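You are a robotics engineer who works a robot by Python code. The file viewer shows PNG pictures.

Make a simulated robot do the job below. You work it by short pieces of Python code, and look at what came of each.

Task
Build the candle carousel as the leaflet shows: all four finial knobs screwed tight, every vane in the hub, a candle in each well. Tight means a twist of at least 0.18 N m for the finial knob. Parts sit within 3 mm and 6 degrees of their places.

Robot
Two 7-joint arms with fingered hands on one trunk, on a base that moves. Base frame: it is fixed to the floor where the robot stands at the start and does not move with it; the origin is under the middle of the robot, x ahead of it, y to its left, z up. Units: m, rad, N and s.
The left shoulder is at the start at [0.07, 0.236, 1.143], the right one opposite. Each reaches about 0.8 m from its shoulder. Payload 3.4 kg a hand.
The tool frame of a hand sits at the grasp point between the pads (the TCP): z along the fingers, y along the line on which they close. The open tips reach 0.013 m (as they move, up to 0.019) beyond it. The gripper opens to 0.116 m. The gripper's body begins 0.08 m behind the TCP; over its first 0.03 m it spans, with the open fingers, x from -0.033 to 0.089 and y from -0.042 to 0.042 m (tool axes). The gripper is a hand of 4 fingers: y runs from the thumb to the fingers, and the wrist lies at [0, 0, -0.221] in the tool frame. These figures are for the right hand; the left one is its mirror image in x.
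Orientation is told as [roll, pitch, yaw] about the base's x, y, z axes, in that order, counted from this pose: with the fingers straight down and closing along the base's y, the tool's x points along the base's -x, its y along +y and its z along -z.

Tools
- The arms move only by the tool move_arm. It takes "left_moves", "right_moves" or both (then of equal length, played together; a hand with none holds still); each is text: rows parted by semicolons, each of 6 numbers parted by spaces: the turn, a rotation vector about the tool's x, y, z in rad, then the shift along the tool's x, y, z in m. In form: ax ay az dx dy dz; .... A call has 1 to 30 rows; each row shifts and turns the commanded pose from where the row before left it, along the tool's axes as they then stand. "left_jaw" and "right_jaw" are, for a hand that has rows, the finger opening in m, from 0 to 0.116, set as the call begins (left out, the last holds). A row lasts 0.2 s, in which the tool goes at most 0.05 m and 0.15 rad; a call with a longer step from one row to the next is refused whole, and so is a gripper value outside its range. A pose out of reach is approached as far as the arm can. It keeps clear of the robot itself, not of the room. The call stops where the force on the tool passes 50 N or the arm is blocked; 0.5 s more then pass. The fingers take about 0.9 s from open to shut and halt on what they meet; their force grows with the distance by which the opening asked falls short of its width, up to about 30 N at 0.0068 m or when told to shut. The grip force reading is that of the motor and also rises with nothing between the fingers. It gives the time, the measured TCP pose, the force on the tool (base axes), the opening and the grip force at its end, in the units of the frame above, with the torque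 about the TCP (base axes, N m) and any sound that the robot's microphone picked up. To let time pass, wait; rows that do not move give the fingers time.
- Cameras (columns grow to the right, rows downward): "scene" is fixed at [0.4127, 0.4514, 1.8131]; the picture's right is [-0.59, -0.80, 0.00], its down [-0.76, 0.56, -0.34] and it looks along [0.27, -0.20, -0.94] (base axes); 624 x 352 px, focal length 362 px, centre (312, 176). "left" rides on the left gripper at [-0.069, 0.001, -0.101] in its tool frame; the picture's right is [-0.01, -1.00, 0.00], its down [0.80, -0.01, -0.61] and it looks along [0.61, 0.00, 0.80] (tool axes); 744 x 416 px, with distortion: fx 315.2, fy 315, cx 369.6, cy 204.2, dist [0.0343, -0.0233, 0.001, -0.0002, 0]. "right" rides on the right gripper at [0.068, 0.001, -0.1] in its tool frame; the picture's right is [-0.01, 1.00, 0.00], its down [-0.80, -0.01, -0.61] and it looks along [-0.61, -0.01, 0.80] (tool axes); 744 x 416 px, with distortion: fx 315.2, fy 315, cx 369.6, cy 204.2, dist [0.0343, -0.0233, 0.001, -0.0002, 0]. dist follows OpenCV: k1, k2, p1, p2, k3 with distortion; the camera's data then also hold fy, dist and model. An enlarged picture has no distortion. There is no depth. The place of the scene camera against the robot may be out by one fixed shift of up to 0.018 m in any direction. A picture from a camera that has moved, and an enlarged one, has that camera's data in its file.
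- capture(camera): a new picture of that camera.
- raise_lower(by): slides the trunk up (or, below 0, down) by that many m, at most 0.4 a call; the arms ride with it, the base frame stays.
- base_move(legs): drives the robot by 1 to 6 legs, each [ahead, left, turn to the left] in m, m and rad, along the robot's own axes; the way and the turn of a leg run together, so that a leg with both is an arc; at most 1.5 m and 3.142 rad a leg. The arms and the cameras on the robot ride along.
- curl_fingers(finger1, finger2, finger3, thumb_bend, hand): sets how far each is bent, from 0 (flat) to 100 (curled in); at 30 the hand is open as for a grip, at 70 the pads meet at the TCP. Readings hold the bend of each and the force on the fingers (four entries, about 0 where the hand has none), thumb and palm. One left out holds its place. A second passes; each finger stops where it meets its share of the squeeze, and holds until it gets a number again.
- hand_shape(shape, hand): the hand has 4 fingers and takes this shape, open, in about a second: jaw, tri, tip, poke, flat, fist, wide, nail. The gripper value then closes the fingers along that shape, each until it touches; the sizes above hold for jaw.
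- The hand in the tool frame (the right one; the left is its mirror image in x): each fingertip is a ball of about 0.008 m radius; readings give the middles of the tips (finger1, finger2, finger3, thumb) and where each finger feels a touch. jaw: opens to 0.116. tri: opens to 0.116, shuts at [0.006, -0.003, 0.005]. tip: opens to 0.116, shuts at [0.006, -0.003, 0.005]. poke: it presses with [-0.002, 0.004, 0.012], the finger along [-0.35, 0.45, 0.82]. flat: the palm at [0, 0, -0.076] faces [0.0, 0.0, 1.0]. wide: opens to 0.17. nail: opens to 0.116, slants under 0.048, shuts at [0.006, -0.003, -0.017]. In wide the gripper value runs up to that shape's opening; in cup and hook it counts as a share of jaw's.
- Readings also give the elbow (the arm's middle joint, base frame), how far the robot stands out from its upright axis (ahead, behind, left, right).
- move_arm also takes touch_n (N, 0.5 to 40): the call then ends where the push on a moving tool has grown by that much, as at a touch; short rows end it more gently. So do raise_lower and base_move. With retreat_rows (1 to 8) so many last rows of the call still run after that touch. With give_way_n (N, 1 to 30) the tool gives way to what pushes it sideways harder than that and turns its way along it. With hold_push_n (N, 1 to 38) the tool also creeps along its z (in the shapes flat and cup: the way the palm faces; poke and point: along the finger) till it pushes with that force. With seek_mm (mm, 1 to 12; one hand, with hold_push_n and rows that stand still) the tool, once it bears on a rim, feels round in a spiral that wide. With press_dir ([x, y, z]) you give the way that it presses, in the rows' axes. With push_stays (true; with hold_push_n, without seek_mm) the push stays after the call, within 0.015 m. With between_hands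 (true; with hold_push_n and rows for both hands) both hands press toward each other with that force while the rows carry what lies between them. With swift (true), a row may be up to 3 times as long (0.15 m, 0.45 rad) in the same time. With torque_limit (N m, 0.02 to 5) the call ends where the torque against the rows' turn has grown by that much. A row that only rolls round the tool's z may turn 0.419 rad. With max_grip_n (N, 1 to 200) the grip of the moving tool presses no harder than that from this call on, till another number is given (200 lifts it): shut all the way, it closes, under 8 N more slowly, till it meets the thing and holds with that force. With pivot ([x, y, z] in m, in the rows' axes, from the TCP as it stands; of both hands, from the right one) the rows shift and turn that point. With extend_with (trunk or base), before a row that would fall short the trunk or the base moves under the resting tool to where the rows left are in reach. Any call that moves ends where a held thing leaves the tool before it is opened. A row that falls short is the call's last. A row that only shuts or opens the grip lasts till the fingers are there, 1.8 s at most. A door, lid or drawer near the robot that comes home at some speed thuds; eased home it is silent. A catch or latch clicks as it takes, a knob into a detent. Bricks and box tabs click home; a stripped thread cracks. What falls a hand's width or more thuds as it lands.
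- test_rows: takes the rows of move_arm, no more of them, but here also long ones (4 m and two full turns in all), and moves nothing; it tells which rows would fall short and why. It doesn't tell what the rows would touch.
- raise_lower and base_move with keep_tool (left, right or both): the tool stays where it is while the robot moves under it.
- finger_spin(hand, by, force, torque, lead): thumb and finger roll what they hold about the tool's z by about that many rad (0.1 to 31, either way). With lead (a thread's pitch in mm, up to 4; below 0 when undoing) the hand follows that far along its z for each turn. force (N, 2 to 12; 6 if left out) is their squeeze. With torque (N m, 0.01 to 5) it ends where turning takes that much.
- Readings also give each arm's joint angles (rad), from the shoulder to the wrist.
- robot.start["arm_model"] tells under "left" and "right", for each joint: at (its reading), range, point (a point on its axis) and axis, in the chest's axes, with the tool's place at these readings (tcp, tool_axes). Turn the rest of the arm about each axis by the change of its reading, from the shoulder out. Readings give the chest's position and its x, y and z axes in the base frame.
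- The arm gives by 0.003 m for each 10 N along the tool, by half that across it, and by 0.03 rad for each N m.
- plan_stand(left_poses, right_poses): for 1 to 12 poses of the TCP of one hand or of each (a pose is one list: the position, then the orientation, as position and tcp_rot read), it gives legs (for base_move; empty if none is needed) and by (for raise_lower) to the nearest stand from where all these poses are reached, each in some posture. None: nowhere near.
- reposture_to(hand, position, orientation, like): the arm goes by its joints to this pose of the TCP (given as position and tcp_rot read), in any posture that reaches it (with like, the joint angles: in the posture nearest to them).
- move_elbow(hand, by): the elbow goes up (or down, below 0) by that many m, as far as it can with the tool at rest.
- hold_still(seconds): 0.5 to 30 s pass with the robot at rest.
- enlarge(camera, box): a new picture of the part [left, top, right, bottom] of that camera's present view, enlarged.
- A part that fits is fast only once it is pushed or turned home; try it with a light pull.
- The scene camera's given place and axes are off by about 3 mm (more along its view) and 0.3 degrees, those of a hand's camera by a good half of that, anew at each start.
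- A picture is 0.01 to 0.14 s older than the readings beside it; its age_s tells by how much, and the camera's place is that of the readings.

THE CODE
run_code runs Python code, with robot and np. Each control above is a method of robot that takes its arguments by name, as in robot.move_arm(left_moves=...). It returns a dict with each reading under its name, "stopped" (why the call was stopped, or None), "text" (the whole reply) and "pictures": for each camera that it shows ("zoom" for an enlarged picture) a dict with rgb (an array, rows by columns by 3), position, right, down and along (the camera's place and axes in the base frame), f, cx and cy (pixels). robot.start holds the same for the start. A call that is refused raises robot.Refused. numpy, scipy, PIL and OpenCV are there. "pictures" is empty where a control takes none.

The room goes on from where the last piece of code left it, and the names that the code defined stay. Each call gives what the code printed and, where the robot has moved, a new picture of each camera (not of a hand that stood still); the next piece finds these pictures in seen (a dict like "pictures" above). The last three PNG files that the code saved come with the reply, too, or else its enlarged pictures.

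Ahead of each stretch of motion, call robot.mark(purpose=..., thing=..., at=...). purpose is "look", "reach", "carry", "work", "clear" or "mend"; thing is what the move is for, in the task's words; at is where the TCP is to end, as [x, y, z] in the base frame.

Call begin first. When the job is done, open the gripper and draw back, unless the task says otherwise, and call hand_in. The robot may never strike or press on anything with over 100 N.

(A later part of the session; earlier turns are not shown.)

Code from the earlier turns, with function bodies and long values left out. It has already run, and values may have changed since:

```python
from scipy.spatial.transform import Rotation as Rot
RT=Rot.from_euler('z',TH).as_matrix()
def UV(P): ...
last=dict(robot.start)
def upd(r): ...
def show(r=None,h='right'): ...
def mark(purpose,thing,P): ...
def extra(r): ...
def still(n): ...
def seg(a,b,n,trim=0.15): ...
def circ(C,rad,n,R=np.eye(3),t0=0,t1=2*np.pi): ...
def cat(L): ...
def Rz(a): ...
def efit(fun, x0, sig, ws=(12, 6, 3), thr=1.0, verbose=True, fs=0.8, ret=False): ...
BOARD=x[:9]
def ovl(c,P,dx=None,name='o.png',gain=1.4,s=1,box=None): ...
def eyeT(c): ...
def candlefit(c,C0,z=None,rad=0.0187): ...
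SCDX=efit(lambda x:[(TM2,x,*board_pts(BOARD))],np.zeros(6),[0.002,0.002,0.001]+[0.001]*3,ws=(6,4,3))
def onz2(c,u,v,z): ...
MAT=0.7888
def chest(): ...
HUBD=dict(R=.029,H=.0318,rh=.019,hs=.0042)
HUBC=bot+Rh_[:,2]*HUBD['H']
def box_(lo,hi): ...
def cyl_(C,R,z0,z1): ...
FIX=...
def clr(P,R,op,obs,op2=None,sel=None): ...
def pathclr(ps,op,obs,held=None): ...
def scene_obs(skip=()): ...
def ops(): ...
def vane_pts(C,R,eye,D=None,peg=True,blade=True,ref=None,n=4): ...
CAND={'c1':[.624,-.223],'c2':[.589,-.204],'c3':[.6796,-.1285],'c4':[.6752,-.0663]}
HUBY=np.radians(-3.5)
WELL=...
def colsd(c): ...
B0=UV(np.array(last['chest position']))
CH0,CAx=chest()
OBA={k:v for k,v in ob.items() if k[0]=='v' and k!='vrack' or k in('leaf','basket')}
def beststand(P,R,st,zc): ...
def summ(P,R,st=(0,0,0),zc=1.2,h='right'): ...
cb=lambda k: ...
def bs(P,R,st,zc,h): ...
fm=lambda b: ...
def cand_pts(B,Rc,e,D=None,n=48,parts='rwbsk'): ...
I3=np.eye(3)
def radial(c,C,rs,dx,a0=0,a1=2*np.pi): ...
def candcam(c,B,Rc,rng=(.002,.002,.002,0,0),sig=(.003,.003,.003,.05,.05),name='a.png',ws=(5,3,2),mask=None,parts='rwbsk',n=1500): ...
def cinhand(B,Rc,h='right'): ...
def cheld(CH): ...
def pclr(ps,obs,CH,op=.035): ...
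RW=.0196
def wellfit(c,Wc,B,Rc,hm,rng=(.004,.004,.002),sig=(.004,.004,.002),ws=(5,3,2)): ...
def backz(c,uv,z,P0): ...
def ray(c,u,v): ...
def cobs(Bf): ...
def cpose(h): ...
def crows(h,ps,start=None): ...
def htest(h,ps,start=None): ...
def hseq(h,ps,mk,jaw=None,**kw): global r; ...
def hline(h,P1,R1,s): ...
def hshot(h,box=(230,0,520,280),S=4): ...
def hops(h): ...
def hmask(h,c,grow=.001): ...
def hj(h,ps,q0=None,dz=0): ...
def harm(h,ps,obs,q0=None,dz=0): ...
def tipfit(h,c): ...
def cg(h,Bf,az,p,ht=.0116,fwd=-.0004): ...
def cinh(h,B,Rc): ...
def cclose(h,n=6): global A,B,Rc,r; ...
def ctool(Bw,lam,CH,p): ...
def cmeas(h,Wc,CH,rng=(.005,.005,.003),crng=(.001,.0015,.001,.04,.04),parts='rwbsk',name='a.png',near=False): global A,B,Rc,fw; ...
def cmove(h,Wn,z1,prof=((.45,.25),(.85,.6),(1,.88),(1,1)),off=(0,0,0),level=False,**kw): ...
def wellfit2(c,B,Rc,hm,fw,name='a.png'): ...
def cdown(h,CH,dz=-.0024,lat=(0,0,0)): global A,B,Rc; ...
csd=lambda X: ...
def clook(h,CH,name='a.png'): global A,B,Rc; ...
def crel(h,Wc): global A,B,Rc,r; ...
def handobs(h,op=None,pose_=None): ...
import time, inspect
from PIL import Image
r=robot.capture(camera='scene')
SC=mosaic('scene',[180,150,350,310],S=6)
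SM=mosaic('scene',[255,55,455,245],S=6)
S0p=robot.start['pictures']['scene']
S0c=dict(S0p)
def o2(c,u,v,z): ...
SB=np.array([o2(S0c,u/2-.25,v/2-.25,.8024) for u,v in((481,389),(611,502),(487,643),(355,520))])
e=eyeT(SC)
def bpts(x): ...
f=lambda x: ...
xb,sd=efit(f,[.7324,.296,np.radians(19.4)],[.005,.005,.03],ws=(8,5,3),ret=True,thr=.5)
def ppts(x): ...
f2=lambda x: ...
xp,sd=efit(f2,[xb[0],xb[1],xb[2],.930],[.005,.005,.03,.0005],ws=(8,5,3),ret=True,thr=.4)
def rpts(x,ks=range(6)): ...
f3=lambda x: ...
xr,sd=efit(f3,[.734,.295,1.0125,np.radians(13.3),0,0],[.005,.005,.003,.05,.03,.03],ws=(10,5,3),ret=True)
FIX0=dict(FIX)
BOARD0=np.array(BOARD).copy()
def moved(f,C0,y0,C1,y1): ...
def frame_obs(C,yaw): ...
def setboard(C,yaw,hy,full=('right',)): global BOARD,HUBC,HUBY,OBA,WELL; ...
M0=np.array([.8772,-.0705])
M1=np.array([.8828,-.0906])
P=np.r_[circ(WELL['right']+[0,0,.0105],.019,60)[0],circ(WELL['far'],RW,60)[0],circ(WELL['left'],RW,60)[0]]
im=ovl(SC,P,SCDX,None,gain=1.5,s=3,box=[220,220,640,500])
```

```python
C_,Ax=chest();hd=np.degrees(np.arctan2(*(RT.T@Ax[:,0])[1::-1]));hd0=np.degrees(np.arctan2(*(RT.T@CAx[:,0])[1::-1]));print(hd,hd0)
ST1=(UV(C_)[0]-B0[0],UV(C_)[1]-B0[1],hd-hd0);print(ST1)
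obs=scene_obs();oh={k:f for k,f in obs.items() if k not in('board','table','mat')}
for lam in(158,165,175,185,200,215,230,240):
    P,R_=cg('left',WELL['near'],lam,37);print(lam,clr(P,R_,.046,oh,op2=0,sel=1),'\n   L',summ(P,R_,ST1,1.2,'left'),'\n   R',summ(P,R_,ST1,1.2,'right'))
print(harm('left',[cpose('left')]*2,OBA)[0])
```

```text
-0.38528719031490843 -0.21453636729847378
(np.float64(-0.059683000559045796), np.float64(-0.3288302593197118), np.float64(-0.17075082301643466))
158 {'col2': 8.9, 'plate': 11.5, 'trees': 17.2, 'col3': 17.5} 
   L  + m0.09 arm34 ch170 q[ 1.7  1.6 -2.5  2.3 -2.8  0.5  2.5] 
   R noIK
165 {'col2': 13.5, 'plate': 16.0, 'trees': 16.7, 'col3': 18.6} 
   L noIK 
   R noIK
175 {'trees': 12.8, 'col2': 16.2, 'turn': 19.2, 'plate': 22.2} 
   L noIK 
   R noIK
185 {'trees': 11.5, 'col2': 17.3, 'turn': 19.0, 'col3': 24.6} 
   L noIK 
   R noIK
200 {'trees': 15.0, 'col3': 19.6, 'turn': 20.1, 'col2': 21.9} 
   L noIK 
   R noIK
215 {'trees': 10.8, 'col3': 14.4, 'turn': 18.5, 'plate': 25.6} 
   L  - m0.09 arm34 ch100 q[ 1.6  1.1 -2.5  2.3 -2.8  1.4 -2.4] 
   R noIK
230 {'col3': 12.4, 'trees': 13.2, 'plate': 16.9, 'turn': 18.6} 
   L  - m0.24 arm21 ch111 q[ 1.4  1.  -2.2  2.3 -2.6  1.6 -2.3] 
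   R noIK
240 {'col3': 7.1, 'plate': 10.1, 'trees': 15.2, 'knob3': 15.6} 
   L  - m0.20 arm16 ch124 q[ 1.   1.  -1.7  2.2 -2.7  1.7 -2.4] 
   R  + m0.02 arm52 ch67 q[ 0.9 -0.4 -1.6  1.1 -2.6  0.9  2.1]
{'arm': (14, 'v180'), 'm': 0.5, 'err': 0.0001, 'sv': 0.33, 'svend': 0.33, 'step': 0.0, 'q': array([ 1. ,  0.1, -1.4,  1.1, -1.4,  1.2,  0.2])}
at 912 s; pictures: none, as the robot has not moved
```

```python
t0=time.time();RES={}
def qual(b): return -9 if b is None else min(b[0]/.3,b[1]/.03,b[2]/.03)
def scan(well,h,lams,sts,p=37,zc=1.2,tmax=100):
    t0=time.time()
    for st in sts:
        for lam in lams:
            k=(well,h,lam,st,p,zc)
            if k in RES: continue
            if time.time()-t0>tmax: print('more');return
            P,R_=cg(h,WELL[well],lam,p);RES[k]=bs(P,R_,st,zc,h)
def best(well,h,st,zc=1.2):
    c=[(qual(b),k[2],k[4],b) for k,b in RES.items() if k[0]==well and k[1]==h and k[3]==st and k[5]==zc]
    if not c: return ''
    q,lam,p,b=max(c,key=lambda t:t[0]);return '--' if b is None else f'λ{lam} m{b[0]:.2f} a{b[1]*1000:.0f} c{b[2]*1000:.0f} q7 {b[3][6]:.1f}'
STS=[(du,dv,th) for th in(0,15) for du in(-.10,-.04,.02) for dv in(-.1,0,.1)]
scan('left','left',(75,95,120,140),STS);scan('far','right',(-22,-10),STS,p=38)
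for st in STS: print(st,'| left',best('left','left',st),'| far',best('far','right',st))
print(time.time()-t0)
```

```text
(-0.1, -0.1, 0) | left λ95 m0.88 a63 c246 q7 0.4 | far --
(-0.1, 0, 0) | left λ95 m0.85 a63 c211 q7 0.7 | far --
(-0.1, 0.1, 0) | left λ95 m0.95 a63 c190 q7 1.0 | far --
(-0.04, -0.1, 0) | left λ95 m0.63 a63 c231 q7 0.5 | far --
(-0.04, 0, 0) | left λ95 m0.60 a63 c187 q7 0.9 | far --
(-0.04, 0.1, 0) | left λ95 m0.69 a63 c159 q7 1.1 | far --
(0.02, -0.1, 0) | left λ75 m0.55 a42 c223 q7 0.2 | far --
(0.02, 0, 0) | left λ75 m0.53 a42 c177 q7 0.5 | far --
(0.02, 0.1, 0) | left λ95 m0.48 a63 c140 q7 1.7 | far λ-22 m0.01 a-8 c159 q7 -0.9
(-0.1, -0.1, 15) | left λ95 m0.99 a63 c212 q7 0.3 | far --
(-0.1, 0, 15) | left λ95 m0.79 a63 c187 q7 0.6 | far --
(-0.1, 0.1, 15) | left λ95 m0.53 a63 c150 q7 0.7 | far --
(-0.04, -0.1, 15) | left λ95 m0.89 a63 c209 q7 0.5 | far --
(-0.04, 0, 15) | left λ95 m0.87 a63 c174 q7 0.7 | far --
(-0.04, 0.1, 15) | left λ95 m0.68 a63 c154 q7 1.0 | far λ-22 m0.01 a-3 c195 q7 -0.9
(0.02, -0.1, 15) | left λ95 m0.63 a63 c193 q7 0.6 | far λ-22 m0.16 a-28 c128 q7 -0.6
(0.02, 0, 15) | left λ95 m0.61 a63 c151 q7 0.9 | far λ-10 m0.12 a11 c177 q7 -0.8
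(0.02, 0.1, 15) | left λ95 m0.72 a63 c121 q7 1.1 | far λ-10 m0.24 a17 c216 q7 -0.9
35.453898906707764
at 912 s; pictures: none, as the robot has not moved
```

```python
t0=time.time()
STS2=[(du,dv,th) for th in(-15,0) for du in(-.04,.02) for dv in(-.1,0,.1)]
scan('far','left',(45,60),STS2,p=38,tmax=40);scan('near','left',(160,175,230),STS2,tmax=30);scan('near','right',(165,200,235),STS2,tmax=30)
for st in STS2: print(st,'| farL',best('far','left',st),'| nearL',best('near','left',st),'| nearR',best('near','right',st))
print(time.time()-t0)
```

```text
(-0.04, -0.1, -15) | farL λ45 m0.41 a28 c243 q7 -0.6 | nearL λ230 m0.13 a10 c82 q7 -1.5 | nearR λ235 m0.36 a51 c91 q7 2.5
(-0.04, 0, -15) | farL λ45 m0.45 a37 c219 q7 -0.4 | nearL λ160 m0.20 a19 c38 q7 -2.4 | nearR λ235 m0.40 a51 c109 q7 2.0
(-0.04, 0.1, -15) | farL λ60 m0.82 a42 c201 q7 0.0 | nearL λ160 m0.30 a26 c64 q7 -2.4 | nearR λ235 m0.40 a51 c141 q7 2.0
(0.02, -0.1, -15) | farL λ45 m0.58 a43 c265 q7 -0.4 | nearL λ230 m0.17 a12 c24 q7 -1.3 | nearR λ235 m0.19 a51 c33 q7 2.7
(0.02, 0, -15) | farL λ45 m0.83 a52 c239 q7 -0.2 | nearL λ230 m0.06 a8 c51 q7 -1.5 | nearR λ235 m0.21 a51 c57 q7 2.0
(0.02, 0.1, -15) | farL λ45 m0.86 a52 c204 q7 -0.0 | nearL λ175 m0.17 a9 c8 q7 -2.2 | nearR λ235 m0.21 a51 c87 q7 2.2
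(-0.04, -0.1, 0) | farL λ60 m0.62 a10 c197 q7 -0.4 | nearL λ175 m0.18 a28 c40 q7 -2.4 | nearR λ200 m0.31 a45 c46 q7 -2.6
(-0.04, 0, 0) | farL λ60 m0.53 a20 c168 q7 -0.3 | nearL λ175 m0.37 a28 c40 q7 -2.5 | nearR λ165 m0.28 a24 c42 q7 -2.4
(-0.04, 0.1, 0) | farL -- | nearL λ175 m0.21 a32 c41 q7 -2.8 | nearR λ235 m0.20 a51 c35 q7 0.7
(0.02, -0.1, 0) | farL λ45 m0.42 a31 c211 q7 -0.5 | nearL λ230 m0.10 a10 c24 q7 -1.5 | nearR λ235 m0.03 a51 c31 q7 2.9
(0.02, 0, 0) | farL λ45 m0.53 a39 c183 q7 -0.4 | nearL λ230 m0.00 a-13 c25 q7 -1.7 | nearR λ235 m0.01 a51 c21 q7 1.9
(0.02, 0.1, 0) | farL λ60 m0.51 a42 c162 q7 0.0 | nearL λ160 m0.21 a15 c-13 q7 -2.8 | nearR λ235 m0.04 a51 c7 q7 0.5
26.937482118606567
at 912 s; pictures: none, as the robot has not moved
```

```python
print({k:v for k,v in last.items() if 'elbow' in k},UV(np.array(last['left_elbow'])))
CB={}
for h,k,nm in(('left','c3','a.png'),('right','c2','b.png')):
    A=hshot(h);Bx,Rx=candcam(A,cb(k)+[.002,0,0],I3,rng=(.007,.007,.001,0,0),sig=(.003,.003,.001,.003,.003),name=nm,mask=hmask(h,A),n=3000);CB[k]=Bx
    print(h,k,Bx-cb(k),cpose(h)[0],hops(h),last[h+'_bend'])
obs=scene_obs()
P1,R1=cg('left',CB['c3'],52,37);ps=hline('left',P1,R1,[.2,.4,.6,.8,1]);print(P1,harm('left',ps,OBA))
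print(pathclr(ps,.048,obs))
```

```text
{'left_elbow': [0.5238, 0.3374, 1.0648], 'right_elbow': [0.5377, -0.4064, 1.1639]} [0.5866 0.2099 1.0648]
efit n 106 inl 87 med 0.39
candle [ 0.6861 -0.1518  0.7892] axis [0.002 0.    1.   ] sd [0.14 0.19 0.11 1.94 1.98]
left c3 [0.0027 0.0004 0.0004] [ 0.6848 -0.1353  0.8255] (np.float64(0.0475), np.float64(0.04759999999999999)) [54.0, 54.0, 54.0, 53.0]
efit n 25 inl 24 med 0.31
candle [ 0.5943 -0.2316  0.7883] axis [-0.  0.  1.] sd [0.22 0.61 0.58 2.98 2.98]
right c2 [ 0.0027  0.0002 -0.0005] [ 0.5862 -0.1926  0.8584] (np.float64(0.04870000000000001), np.float64(0.047)) [54.0, 54.0, 54.0, 53.0]
[ 0.6767 -0.1614  0.8153] ({'arm': (18, 'v180'), 'm': 0.42, 'err': 0.0001, 'sv': 0.3, 'svend': 0.3, 'step': 0.02, 'q': array([ 1. ,  0. , -1.4,  1. , -1.5,  1.2,  0.2])}, array([[ 1.0339,  0.0844, -1.4157,  1.071 , -1.4403,  1.2406,  0.1669,  0.    ],
       [ 1.0313,  0.0682, -1.4193,  1.0578, -1.4444,  1.2339,  0.1683,  0.0001],
       [ 1.0287,  0.0513, -1.4229,  1.0432, -1.4482,  1.2274,  0.1691,  0.0001],
       [ 1.026 ,  0.0341, -1.4263,  1.0277, -1.4519,  1.221 ,  0.1694,  0.0001],
       [ 1.0233,  0.0165, -1.4297,  1.0114, -1.4554,  1.2148,  0.1693,  0.0001]]))
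[('c3', 6.7), ('c3', 4.7), ('c3', 3.8), ('c3', 4.1), ('mat', 2.7)]
at 912 s; pictures: a.png, b.png
```

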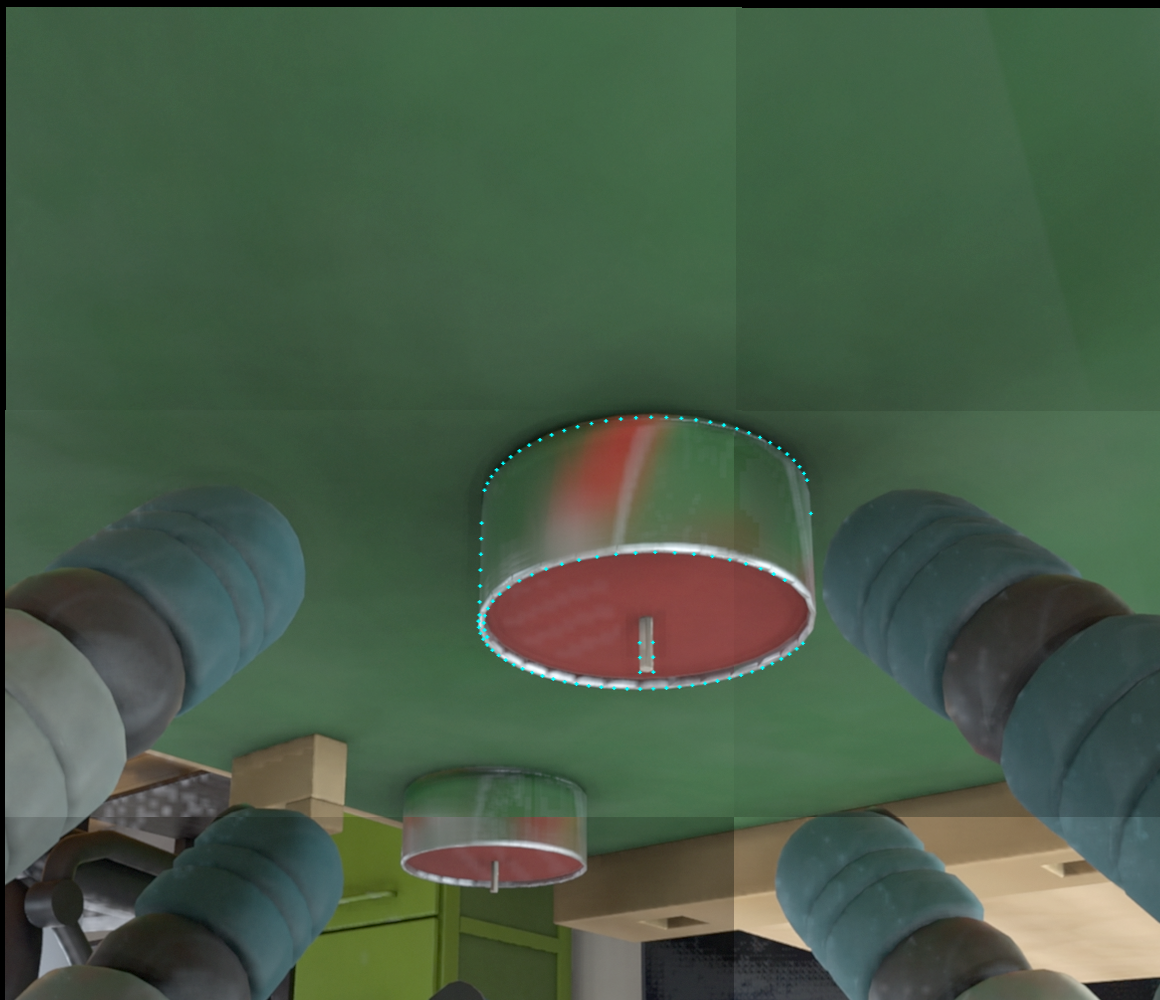

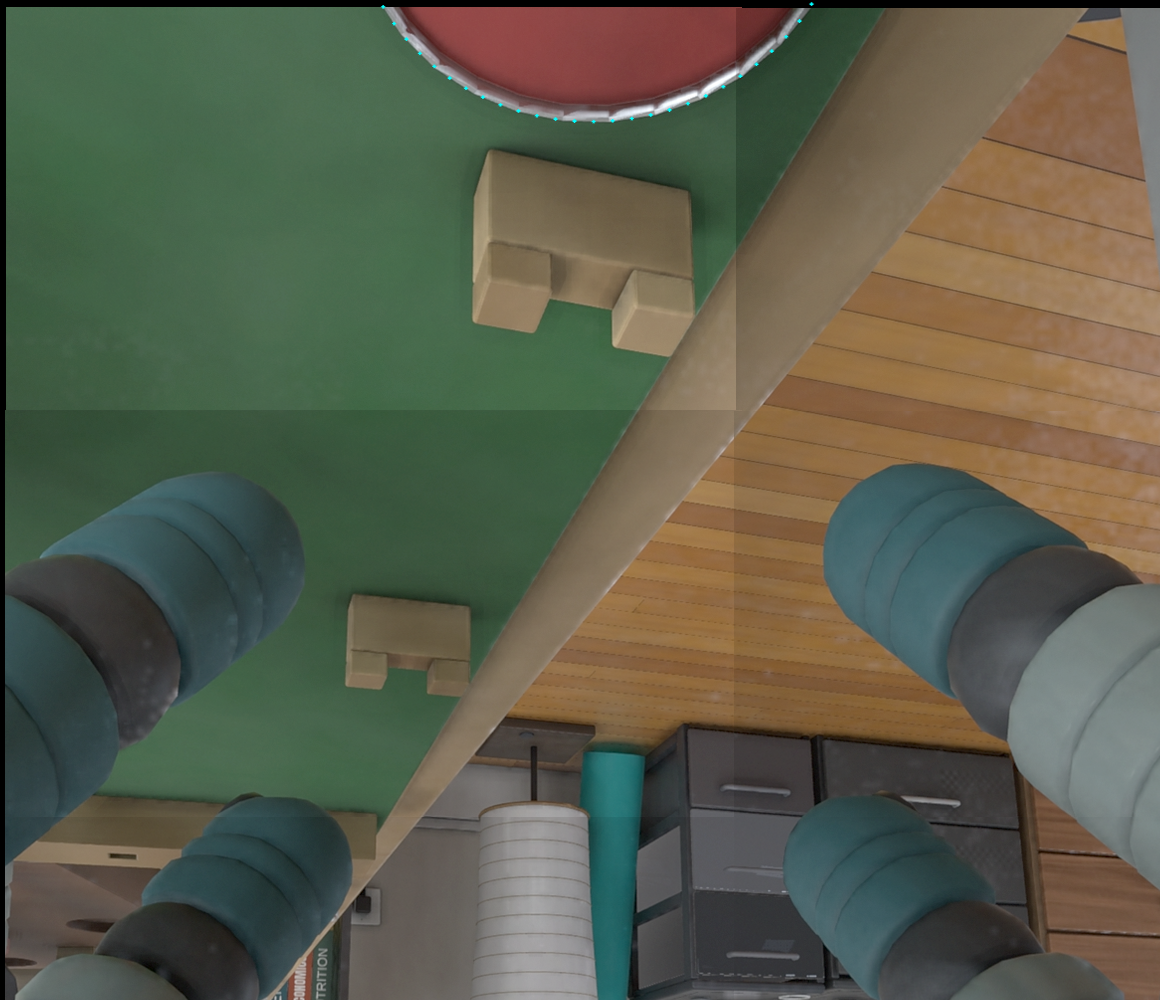

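```python
for k in('c2','c3'): CAND[k]=list(CB[k][:2]);FIX[k]=cobs(cb(k))
def bseq(pl,pr,mk,at='left',jaw=None,**kw):
    global r
    t=robot.test_rows(left_moves=crows('left',pl),right_moves=crows('right',pr))['text']
    if t.count('every row is in reach')<1 or 'short' in t: print(t);raise RuntimeError('reach')
    if jaw: kw.update(jaw)
    mark(mk[0],mk[1],(pl if at=='left' else pr)[-1][0]);r=upd(robot.move_arm(left_moves=crows('left',pl),right_moves=crows('right',pr),**kw))
    for h in('left','right'): show(h=h)
    extra(r);return r
obs=scene_obs()
PL1,RL1=cg('left',cb('c3'),52,37,ht=.0118);PR1,RR1=cg('right',cb('c2'),-72,38,ht=.0118)
def prof(h,P1,R1,ab):
    P0,R0=cpose(h);w=Rot.from_matrix(R0.T@R1).as_rotvec();return [(P0+(P1-P0)*[a,a,b],R0@Rot.from_rotvec(w*a).as_matrix()) for a,b in ab]
pl=prof('left',PL1,RL1,((.2,.05),(.5,.25),(.8,.55),(.95,.85),(1,1),(1,1)))
pr=prof('right',PR1+[0,0,.004],RR1,((.2,.06),(.55,.25),(.88,.5),(1,.78),(1,.95),(1,1)))
for h,ps,o in(('left',pl,pr),('right',pr,pl)):
    print(h,ps[-1][0],pathclr(ps,.048,obs),harm(h,ps,OBA)[0]);print([clr(P,R_,.048,{'o':handobs(h,.048,o_)}) for (P,R_),o_ in zip(ps,o)]);print(clr(*ps[-1],.048,obs))
print(robot.test_rows(left_moves=crows('left',pl),right_moves=crows('right',pr))['text'])
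```

```text
left [ 0.6767 -0.1614  0.8151] [('c3', 4.9), ('c3', 2.4), ('c3', 2.0), ('c3', 3.0), ('mat', 2.5), ('mat', 2.5)] {'arm': (17, 'v180'), 'm': 0.42, 'err': 0.0002, 'sv': 0.3, 'svend': 0.3, 'step': 0.03, 'q': array([ 1. ,  0. , -1.4,  1. , -1.5,  1.2,  0.2])}
[{'o': 42.2}, {'o': 37.9}, {'o': 33.4}, {'o': 29.4}, {'o': 27.2}, {'o': 27.0}]
{'mat': 2.5, 'c3': 3.5, 'table': 10.3, 'rest2': 41.0}
right [ 0.5915 -0.2201  0.8198] [('rest2', 29.1), ('c2', 24.8), ('c2', 15.6), ('c2', 7.5), ('c2', 4.5), ('c2', 4.2)] {'arm': (158, 'table'), 'm': 0.42, 'err': 0.0002, 'sv': 0.44, 'svend': 0.44, 'step': 0.05, 'q': array([ 1.2,  1.3, -1.8,  2. , -1.2,  0.9,  0. ])}
[{'o': 42.2}, {'o': 37.9}, {'o': 33.4}, {'o': 29.4}, {'o': 27.2}, {'o': 27.0}]
{'c2': 4.2, 'mat': 7.0, 'table': 14.8, 'rest2': 16.4}
every row is in reach
left fingertips at the last pose, as now bent (base frame): [[0.673, 0.022, 0.801], [0.66, -0.006, 0.823], [0.719, -0.033, 0.823], [0.731, -0.005, 0.8]]
right fingertips at the last pose, as now bent (base frame): [[0.603, -0.107, 0.804], [0.587, -0.081, 0.827], [0.641, -0.048, 0.827], [0.657, -0.074, 0.805]]
at 912 s; pictures: scene
```

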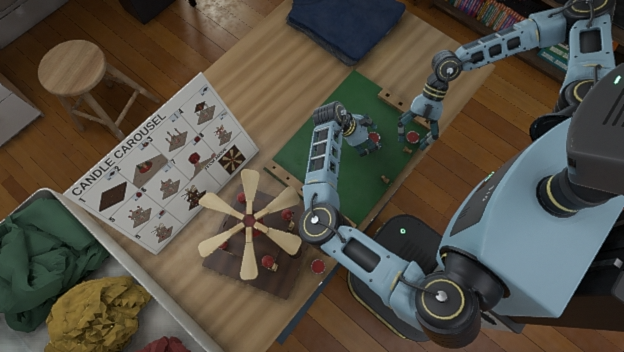

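```python
def prof3(h,P1,R1,abc):
    P0,R0=cpose(h);w=Rot.from_matrix(R0.T@R1).as_rotvec();y=R1[:,1]*[1,1,0];y/=np.linalg.norm(y);d=P1-P0;ds=y*(d@y);dz=d*[0,0,1];df=d-ds-dz
    return [(P0+ds*a+df*b+dz*c,R0@Rot.from_rotvec(w*a).as_matrix()) for a,b,c in abc]
pl=prof3('left',PL1,RL1,((.4,.1,.05),(.85,.35,.25),(1,.65,.55),(1,.88,.82),(1,1,1),(1,1,1)))
pr=prof('right',PR1+[0,0,.001],RR1,((.2,.06),(.55,.25),(.88,.5),(1,.78),(1,.95),(1,1)))
print(pathclr(pl,.048,obs),pathclr(pr,.048,obs))
bseq(pl,pr,('reach','candle'),touch_n=4)
CHs={}
for h,k,nm in(('left','c3','a.png'),('right','c2','b.png')):
    A=hshot(h);Bx,Rx=candcam(A,cb(k),I3,rng=(.003,.003,.001,0,0),sig=(.003,.003,.001,.003,.003),name=nm,mask=hmask(h,A));CB[k]=Bx;cinh(h,Bx,Rx)
```

```text
[('c3', 7.7), ('c3', 6.9), ('c3', 4.7), ('c3', 3.6), ('mat', 2.5), ('mat', 2.5)] [('rest2', 29.0), ('c2', 24.1), ('c2', 14.4), ('c2', 6.2), ('c2', 4.1), ('mat', 4.0)]
left uvz [ 0.6784 -0.1601  0.8151] rpy [ 0.2 37.1 52.2] w 0.0476 gf 0.1 F [-0.6  0.5 -0.1] M [0.02, -0.02, 0.01] ff [0.0, 0.0, 0.0, 0.0, 0.0, 0.0] q [ 1.03  0.01 -1.43  1.01 -1.45  1.22  0.17] zc 1.2005 t 915.7 stop None
right uvz [ 0.5898 -0.2186  0.8155] rpy [  0.3 -37.9 107.6] w 0.047 gf 0.1 F [-0.6 -0.8  0.3] M [0.01, -0.02, -0.01] ff [0.1, 0.1, 0.1, 0.1, 0.0, 0.1] q [ 1.16  1.28 -1.81  1.98 -1.19  0.87  0.04] zc 1.2005 t 915.7 stop None
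efit n 123 inl 103 med 0.47
candle [ 0.6859 -0.1514  0.7895] axis [0.003 0.    1.   ] sd [0.08 0.1  0.07 1.66 1.7 ]
pinch - candle axis mm: forward -0.73 side 0.68 height 11.29 tilt 37.0 roll -0.1
efit n 118 inl 105 med 0.33
candle [ 0.594  -0.2322  0.7891] axis [-0.001 -0.001  1.   ] sd [0.04 0.1  0.06 1.48 1.63]
pinch - candle axis mm: forward 1.68 side -0.36 height 12.64 tilt 37.8 roll 0.1
at 916 s; pictures: scene, right, left, a.png, b.png
```

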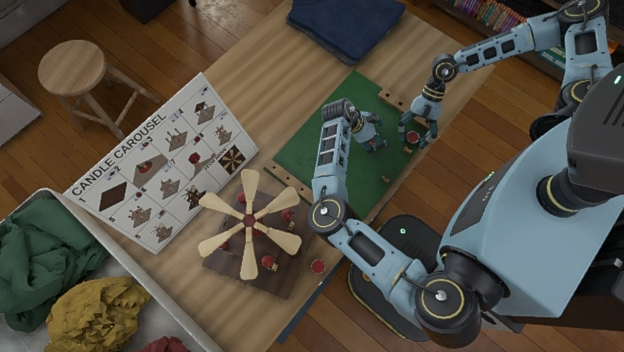

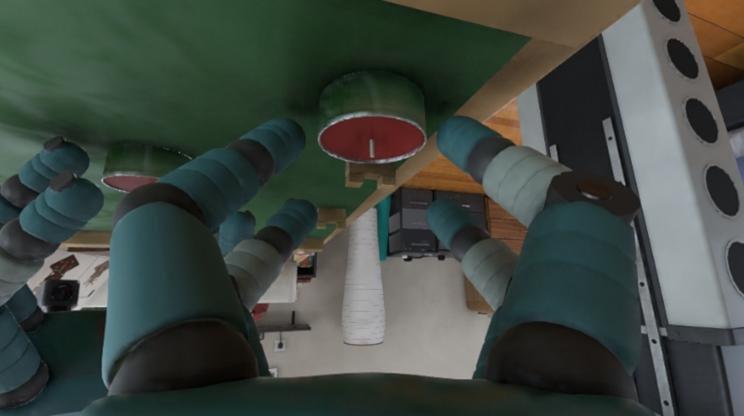

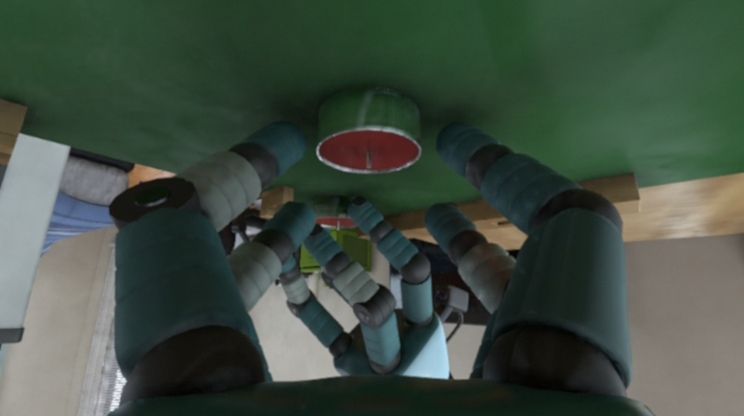

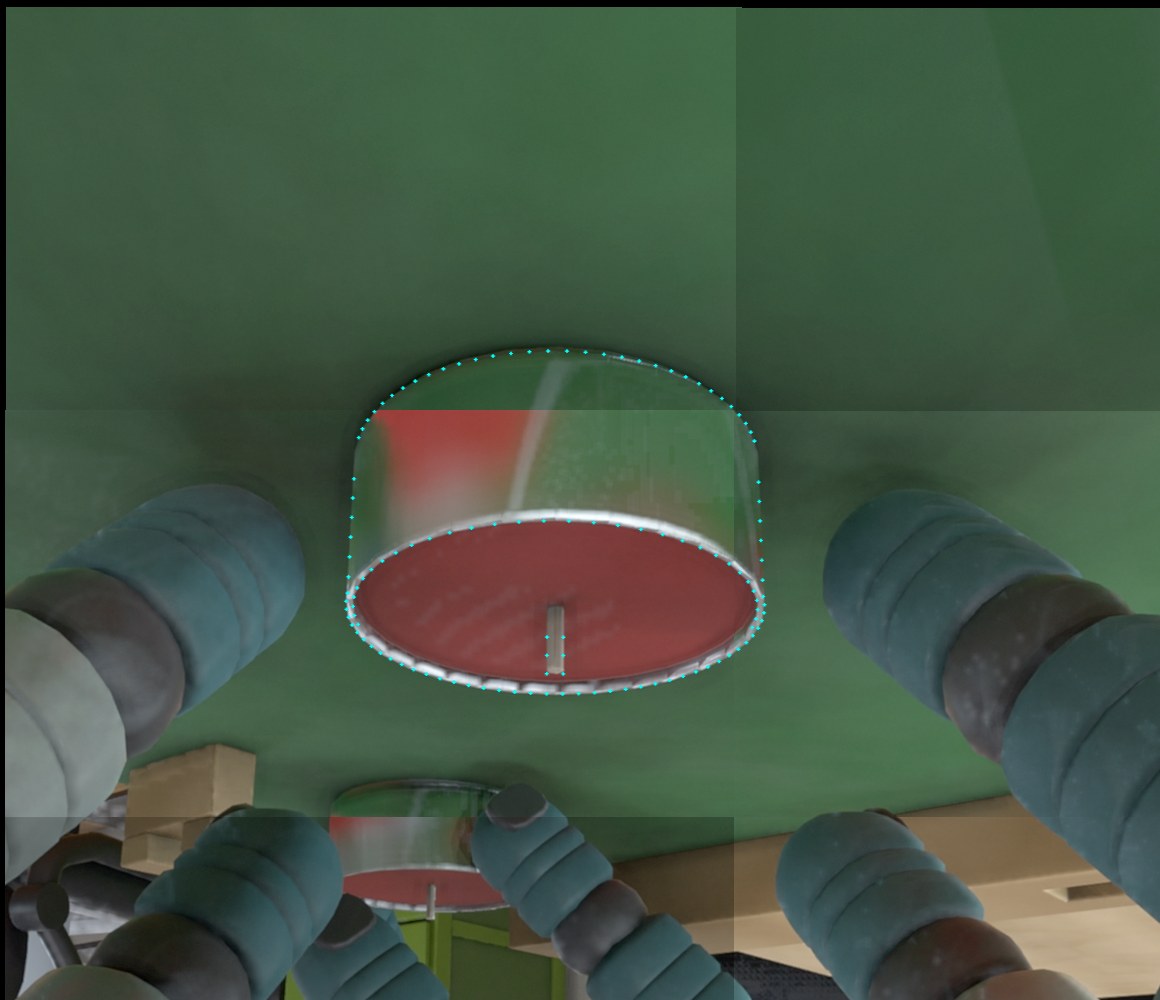

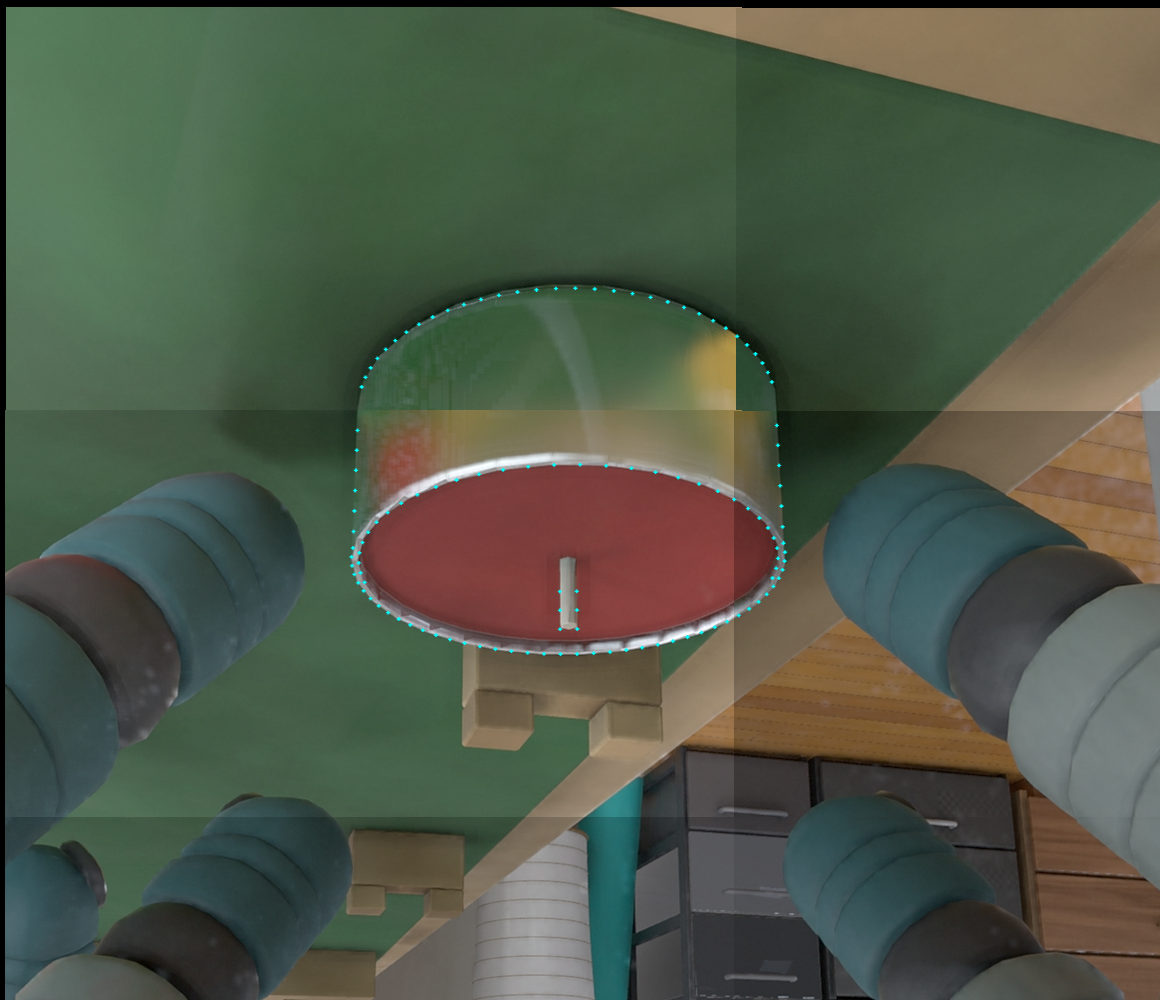

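```python
P1,R1=cg('right',CB['c2'],-72.2,37.8,ht=.0116);P0,R0=cpose('right');print((P1-P0)*1000)
hseq('right',[(P0+(P1-P0)*k,R0) for k in(.6,1,1)],('reach','candle'))
A=hshot('right');Bx,Rx=candcam(A,CB['c2'],I3,rng=(.002,.002,.001,0,0),sig=(.003,.003,.001,.003,.003),name=None,mask=hmask('right',A));CB['c2']=Bx;ch=cinh('right',Bx,Rx)
```

```text
[ 0.2167 -2.0896 -1.0523]
right uvz [ 0.5897 -0.2215  0.8152] rpy [  0.1 -37.9 107.6] w 0.047 gf 0.1 F [-0.5  0.1  0. ] M [0.0, -0.04, 0.01] ff [0.0, 0.0, 0.0, 0.0, 0.0, 0.1] q [ 1.16  1.29 -1.81  1.98 -1.19  0.87  0.03] zc 1.2005 t 916.4 stop None
efit n 121 inl 104 med 0.35
candle [ 0.5939 -0.2327  0.789 ] axis [-0.001 -0.001  1.   ] sd [0.04 0.1  0.06 1.5  1.63]
pinch - candle axis mm: forward 0.14 side 0.11 height 11.75 tilt 37.9 roll 0.1
at 916 s; pictures: scene, 4810_zoom.png, 4811_zoom.png, 4812_zoom.png
```

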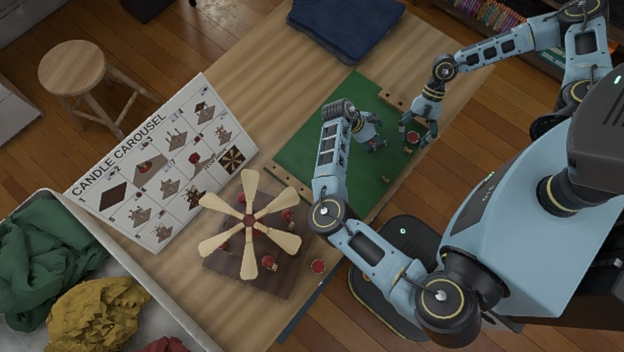

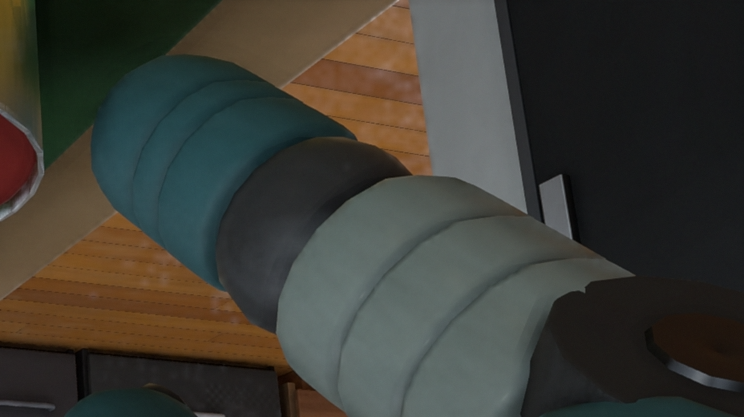

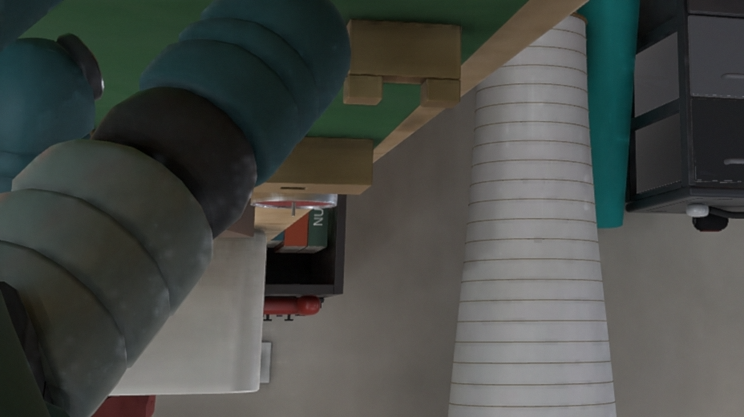

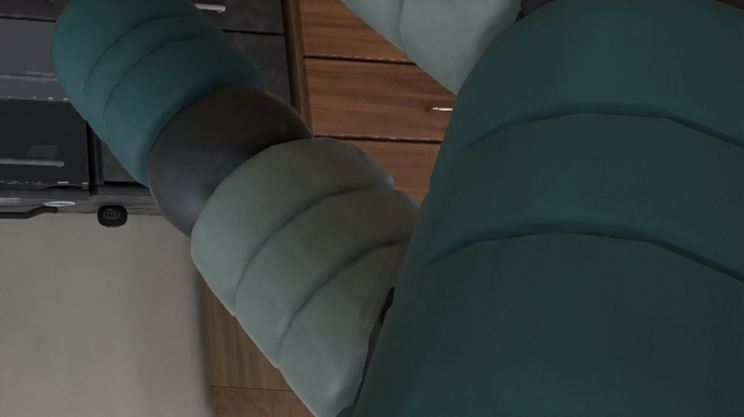

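```python
mark('reach','candle',cpose('left')[0]);r=upd(robot.move_arm(left_moves=still(4),right_moves=still(4),left_jaw=0,right_jaw=0,max_grip_n=6))
for i in range(3):
    if min(last[h+'_finger forces'][0] for h in('left','right'))>4.6: break
    r=upd(robot.hold_still(seconds=.5))
extra(r)
for h,k,nm in(('left','c3','a.png'),('right','c2','b.png')):
    show(h=h);print(last[h+'_fingertips'],last[h+'_bend'])
    A=hshot(h);B,Rc=candcam(A,CB[k],I3,rng=(.003,.003,.001,.03,.03),mask=hmask(h,A),name=nm);CHs[h]=cinh(h,B,Rc)
```

```text
>> left_touch: [[-0.0182, 0.0202, 0.0051], -, -, [-0.0194, -0.017, 0.0037]]
  >> right_mean force: [-0.28, -0.4, -0.02]
  >> right_touch: [[0.0187, 0.0195, 0.0041], -, -, [0.0178, -0.0191, 0.0042]]
left uvz [ 0.6784 -0.1601  0.815 ] rpy [ 0.2 37.1 52.2] w 0.0211 gf 6.3 F [ 1.1 -0.2  0.4] M [0.03, -0.01, 0.01] ff [6.5, 0.0, 0.0, 0.1, 6.5, 0.0] q [ 1.03  0.01 -1.43  1.01 -1.45  1.22  0.17] zc 1.2005 t 920.0 stop None
[[-0.0197, 0.0261, 0.0048], [0.0184, 0.0055, 0.0039], [0.0188, -0.006, 0.0039], [-0.0191, -0.0227, 0.0049]] [58.0, 71.0, 71.0, 59.0]
efit n 98 inl 87 med 0.48
candle [ 0.6853 -0.1511  0.7895] axis [-0.005  0.004  1.   ] sd [0.1  0.12 0.08 2.15 2.27]
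pinch - candle axis mm: forward -0.85 side 1.40 height 11.14 tilt 37.1 roll -0.6
right uvz [ 0.5897 -0.2217  0.815 ] rpy [  0.1 -37.9 107.6] w 0.0217 gf 5.5 F [ 0.2 -0.   0.3] M [0.01, -0.01, 0.01] ff [5.4, 0.1, 0.1, 0.0, 5.5, 0.0] q [ 1.16  1.29 -1.81  1.98 -1.19  0.87  0.03] zc 1.2005 t 920.0 stop None
[[0.0191, 0.0255, 0.0051], [-0.0189, 0.0065, 0.0048], [-0.0186, -0.0039, 0.0047], [0.0181, -0.0249, 0.0043]] [59.0, 70.0, 71.0, 58.0]
efit n 100 inl 83 med 0.41
candle [ 0.5939 -0.2331  0.7894] axis [-0.006 -0.004  1.   ] sd [0.05 0.13 0.08 1.89 2.14]
pinch - candle axis mm: forward 0.26 side 0.11 height 11.20 tilt 37.8 roll 0.4
at 920 s; pictures: scene, right, left, a.png, b.png
```

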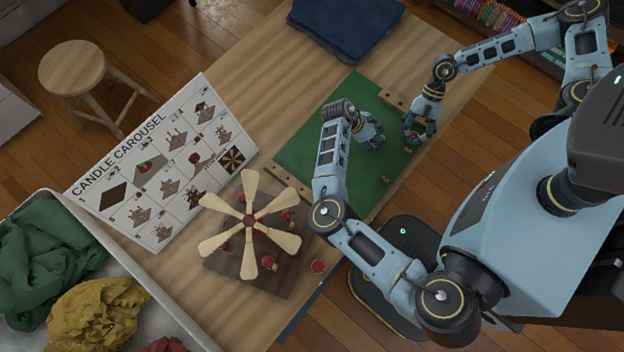

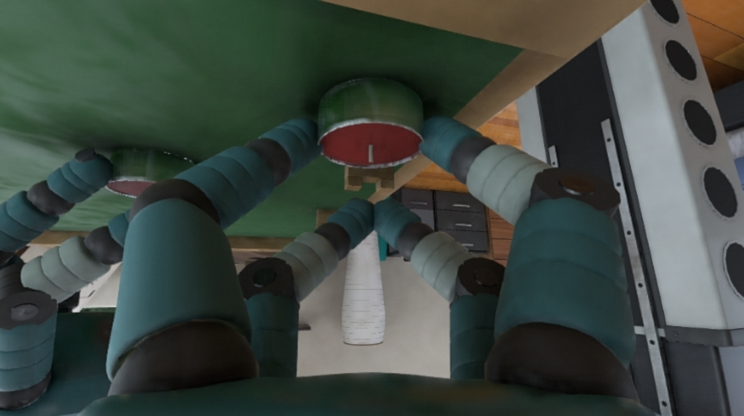

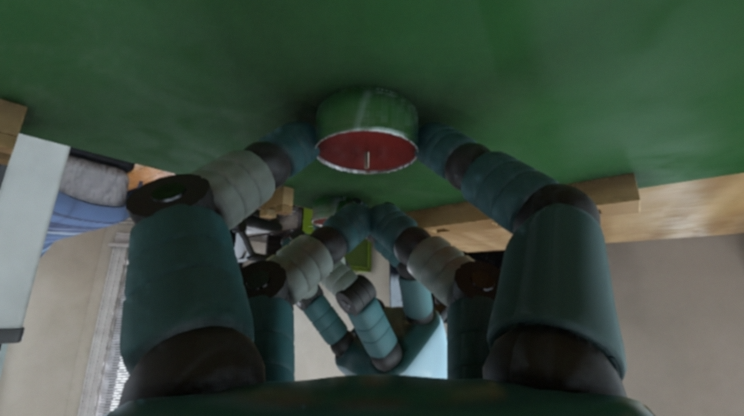

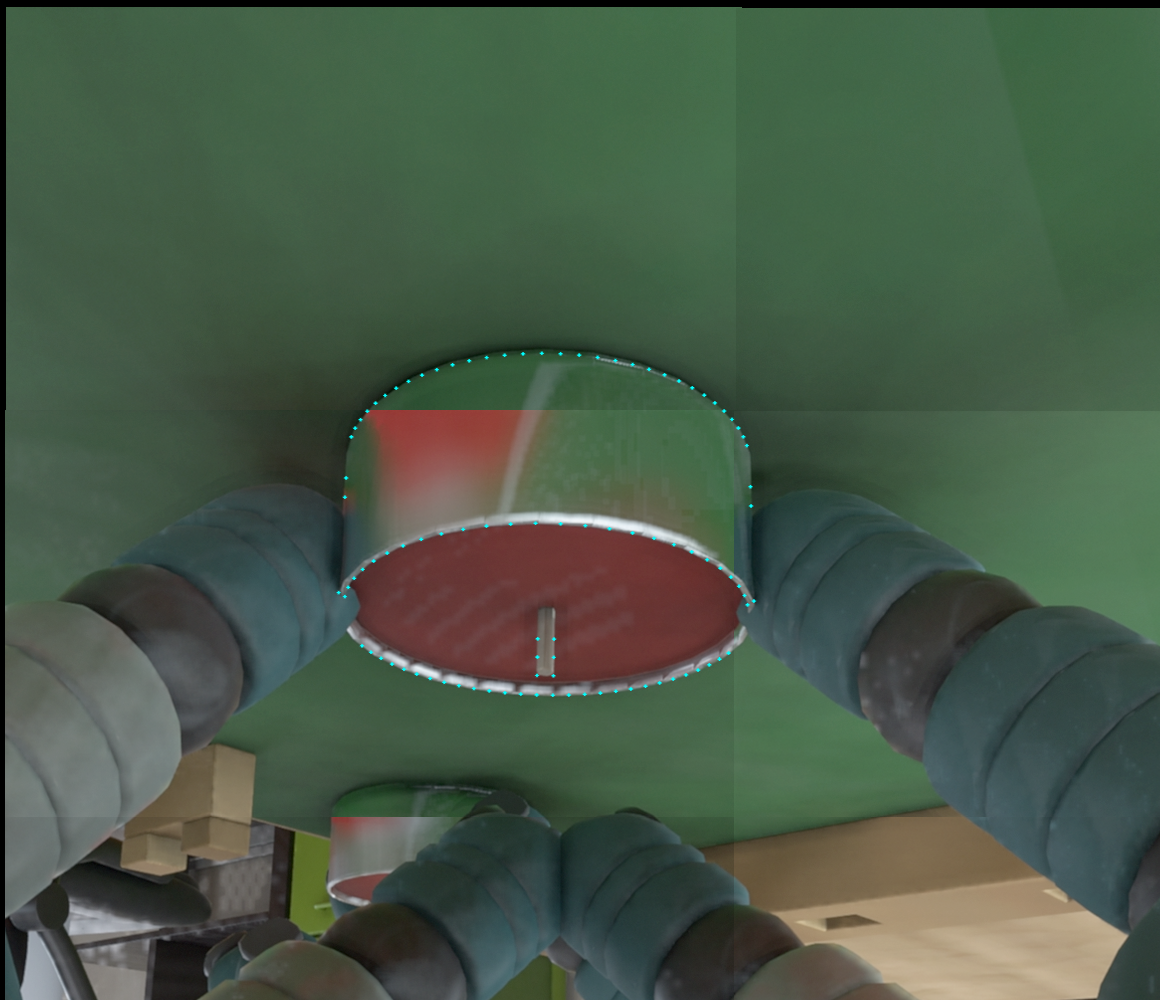

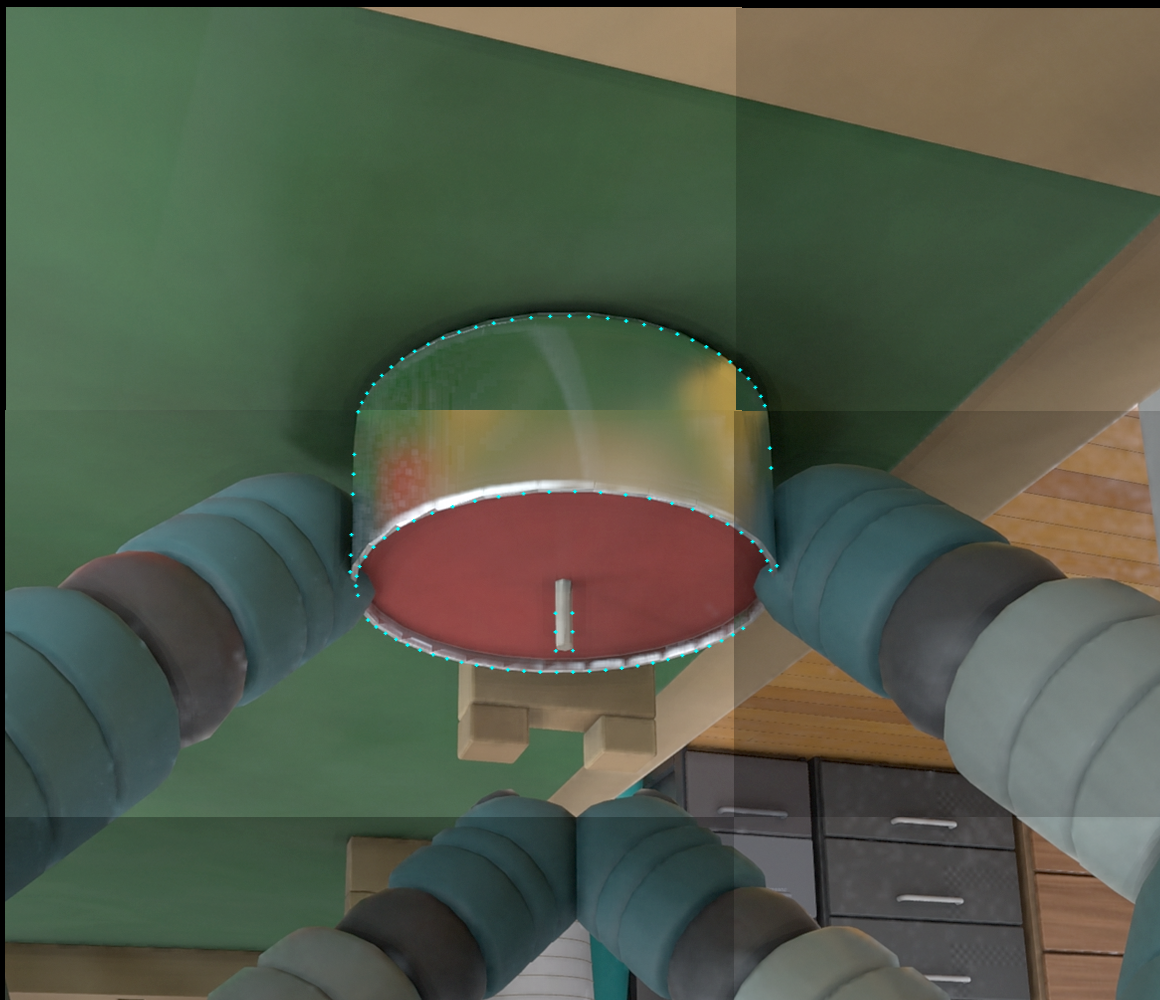

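```python
FIX.pop('c2');FIX.pop('c3');t0=time.time()
obs=scene_obs();oh={k:f for k,f in obs.items() if k not in('table',)}
C4=np.r_[CAND['c4'][0]+.002,CAND['c4'][1],.781]
for lam in(60,75,90,105,120,135): print('c4',lam,clr(*cg('left',C4,lam,37),.048,{k:f for k,f in obs.items() if k!='c4'}))
oh={k:f for k,f in obs.items() if k not in('table','board')}
for lam in(25,35,45,52,60): print('far',lam,clr(*cg('left',WELL['far'],lam,37),.048,oh),clr(*cg('left',WELL['far'],lam,37),.035,oh,op2=0,sel=1))
for lam in(80,95,109,120): print('left',lam,clr(*cg('left',WELL['left'],lam,37),.048,oh))
for lam in(215,222,228,235): print('near',lam,clr(*cg('right',WELL['near'],lam,38),.048,oh),clr(*cg('right',WELL['near'],lam,38),.035,oh,op2=0,sel=1))
```

```text
c4 60 {'knob2': -30.5, 'plate': -14.2, 'col2': -8.1, 'v120': -6.9}
c4 75 {'knob2': -4.5, 'board': 0.6, 'plate': 2.0, 'table': 2.3}
c4 90 {'board': -0.7, 'table': 2.3, 'knob2': 23.0, 'v120': 25.4}
c4 105 {'board': -0.2, 'table': 2.3, 'col2': 41.4, 'knob2': 46.3}
c4 120 {'table': 2.3, 'board': 2.5, 'col2': 48.2, 'knob2': 60.6}
c4 135 {'table': 2.3, 'board': 3.8, 'col2': 52.1, 'mat': 65.8}
far 25 {'col1': 9.0, 'col0': 11.2, 'trees': 22.4, 'turn': 22.8} {'trees': 13.1, 'col1': 17.4, 'turn': 19.4, 'col0': 24.1}
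far 35 {'col1': 5.6, 'col0': 8.8, 'trees': 14.6, 'turn': 18.4} {'trees': 10.8, 'col1': 14.4, 'turn': 18.5, 'plate': 25.6}
far 45 {'col1': 1.7, 'trees': 7.5, 'col0': 12.0, 'turn': 14.8} {'trees': 11.6, 'col1': 13.3, 'turn': 18.3, 'plate': 20.2}
far 52 {'col1': 1.4, 'trees': 2.7, 'turn': 13.1, 'plate': 15.5} {'col1': 13.8, 'trees': 14.0, 'plate': 15.5, 'turn': 18.8}
far 60 {'trees': -2.0, 'col1': 3.5, 'plate': 10.1, 'turn': 12.6} {'col1': 8.6, 'plate': 10.1, 'trees': 15.2, 'knob1': 15.6}
left 80 {'col1': 4.3, 'turn': 14.0, 'col2': 14.3, 'plate': 19.1}
left 95 {'col2': 6.8, 'col1': 8.5, 'turn': 18.6, 'plate': 26.3}
left 109 {'col2': 9.4, 'col1': 11.8, 'turn': 24.8, 'plate': 32.8}
left 120 {'col2': 8.3, 'col1': 9.2, 'turn': 20.4, 'plate': 27.6}
near 215 {'col3': 7.6, 'col2': 9.7, 'trees': 16.0, 'turn': 20.2} {'trees': 12.5, 'col3': 16.0, 'turn': 20.4, 'plate': 27.5}
near 222 {'col3': 4.1, 'trees': 11.1, 'col2': 12.0, 'turn': 17.7} {'trees': 12.7, 'col3': 14.5, 'turn': 20.1, 'plate': 24.3}
near 228 {'col3': 2.3, 'trees': 7.3, 'turn': 15.6, 'col2': 15.7} {'trees': 14.0, 'col3': 14.1, 'turn': 20.4, 'plate': 21.0}
near 235 {'col3': 2.0, 'trees': 2.2, 'turn': 14.2, 'plate': 16.2} {'col3': 14.4, 'plate': 16.2, 'trees': 16.7, 'knob3': 20.9}
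at 920 s; pictures: none, as the robot has not moved
```

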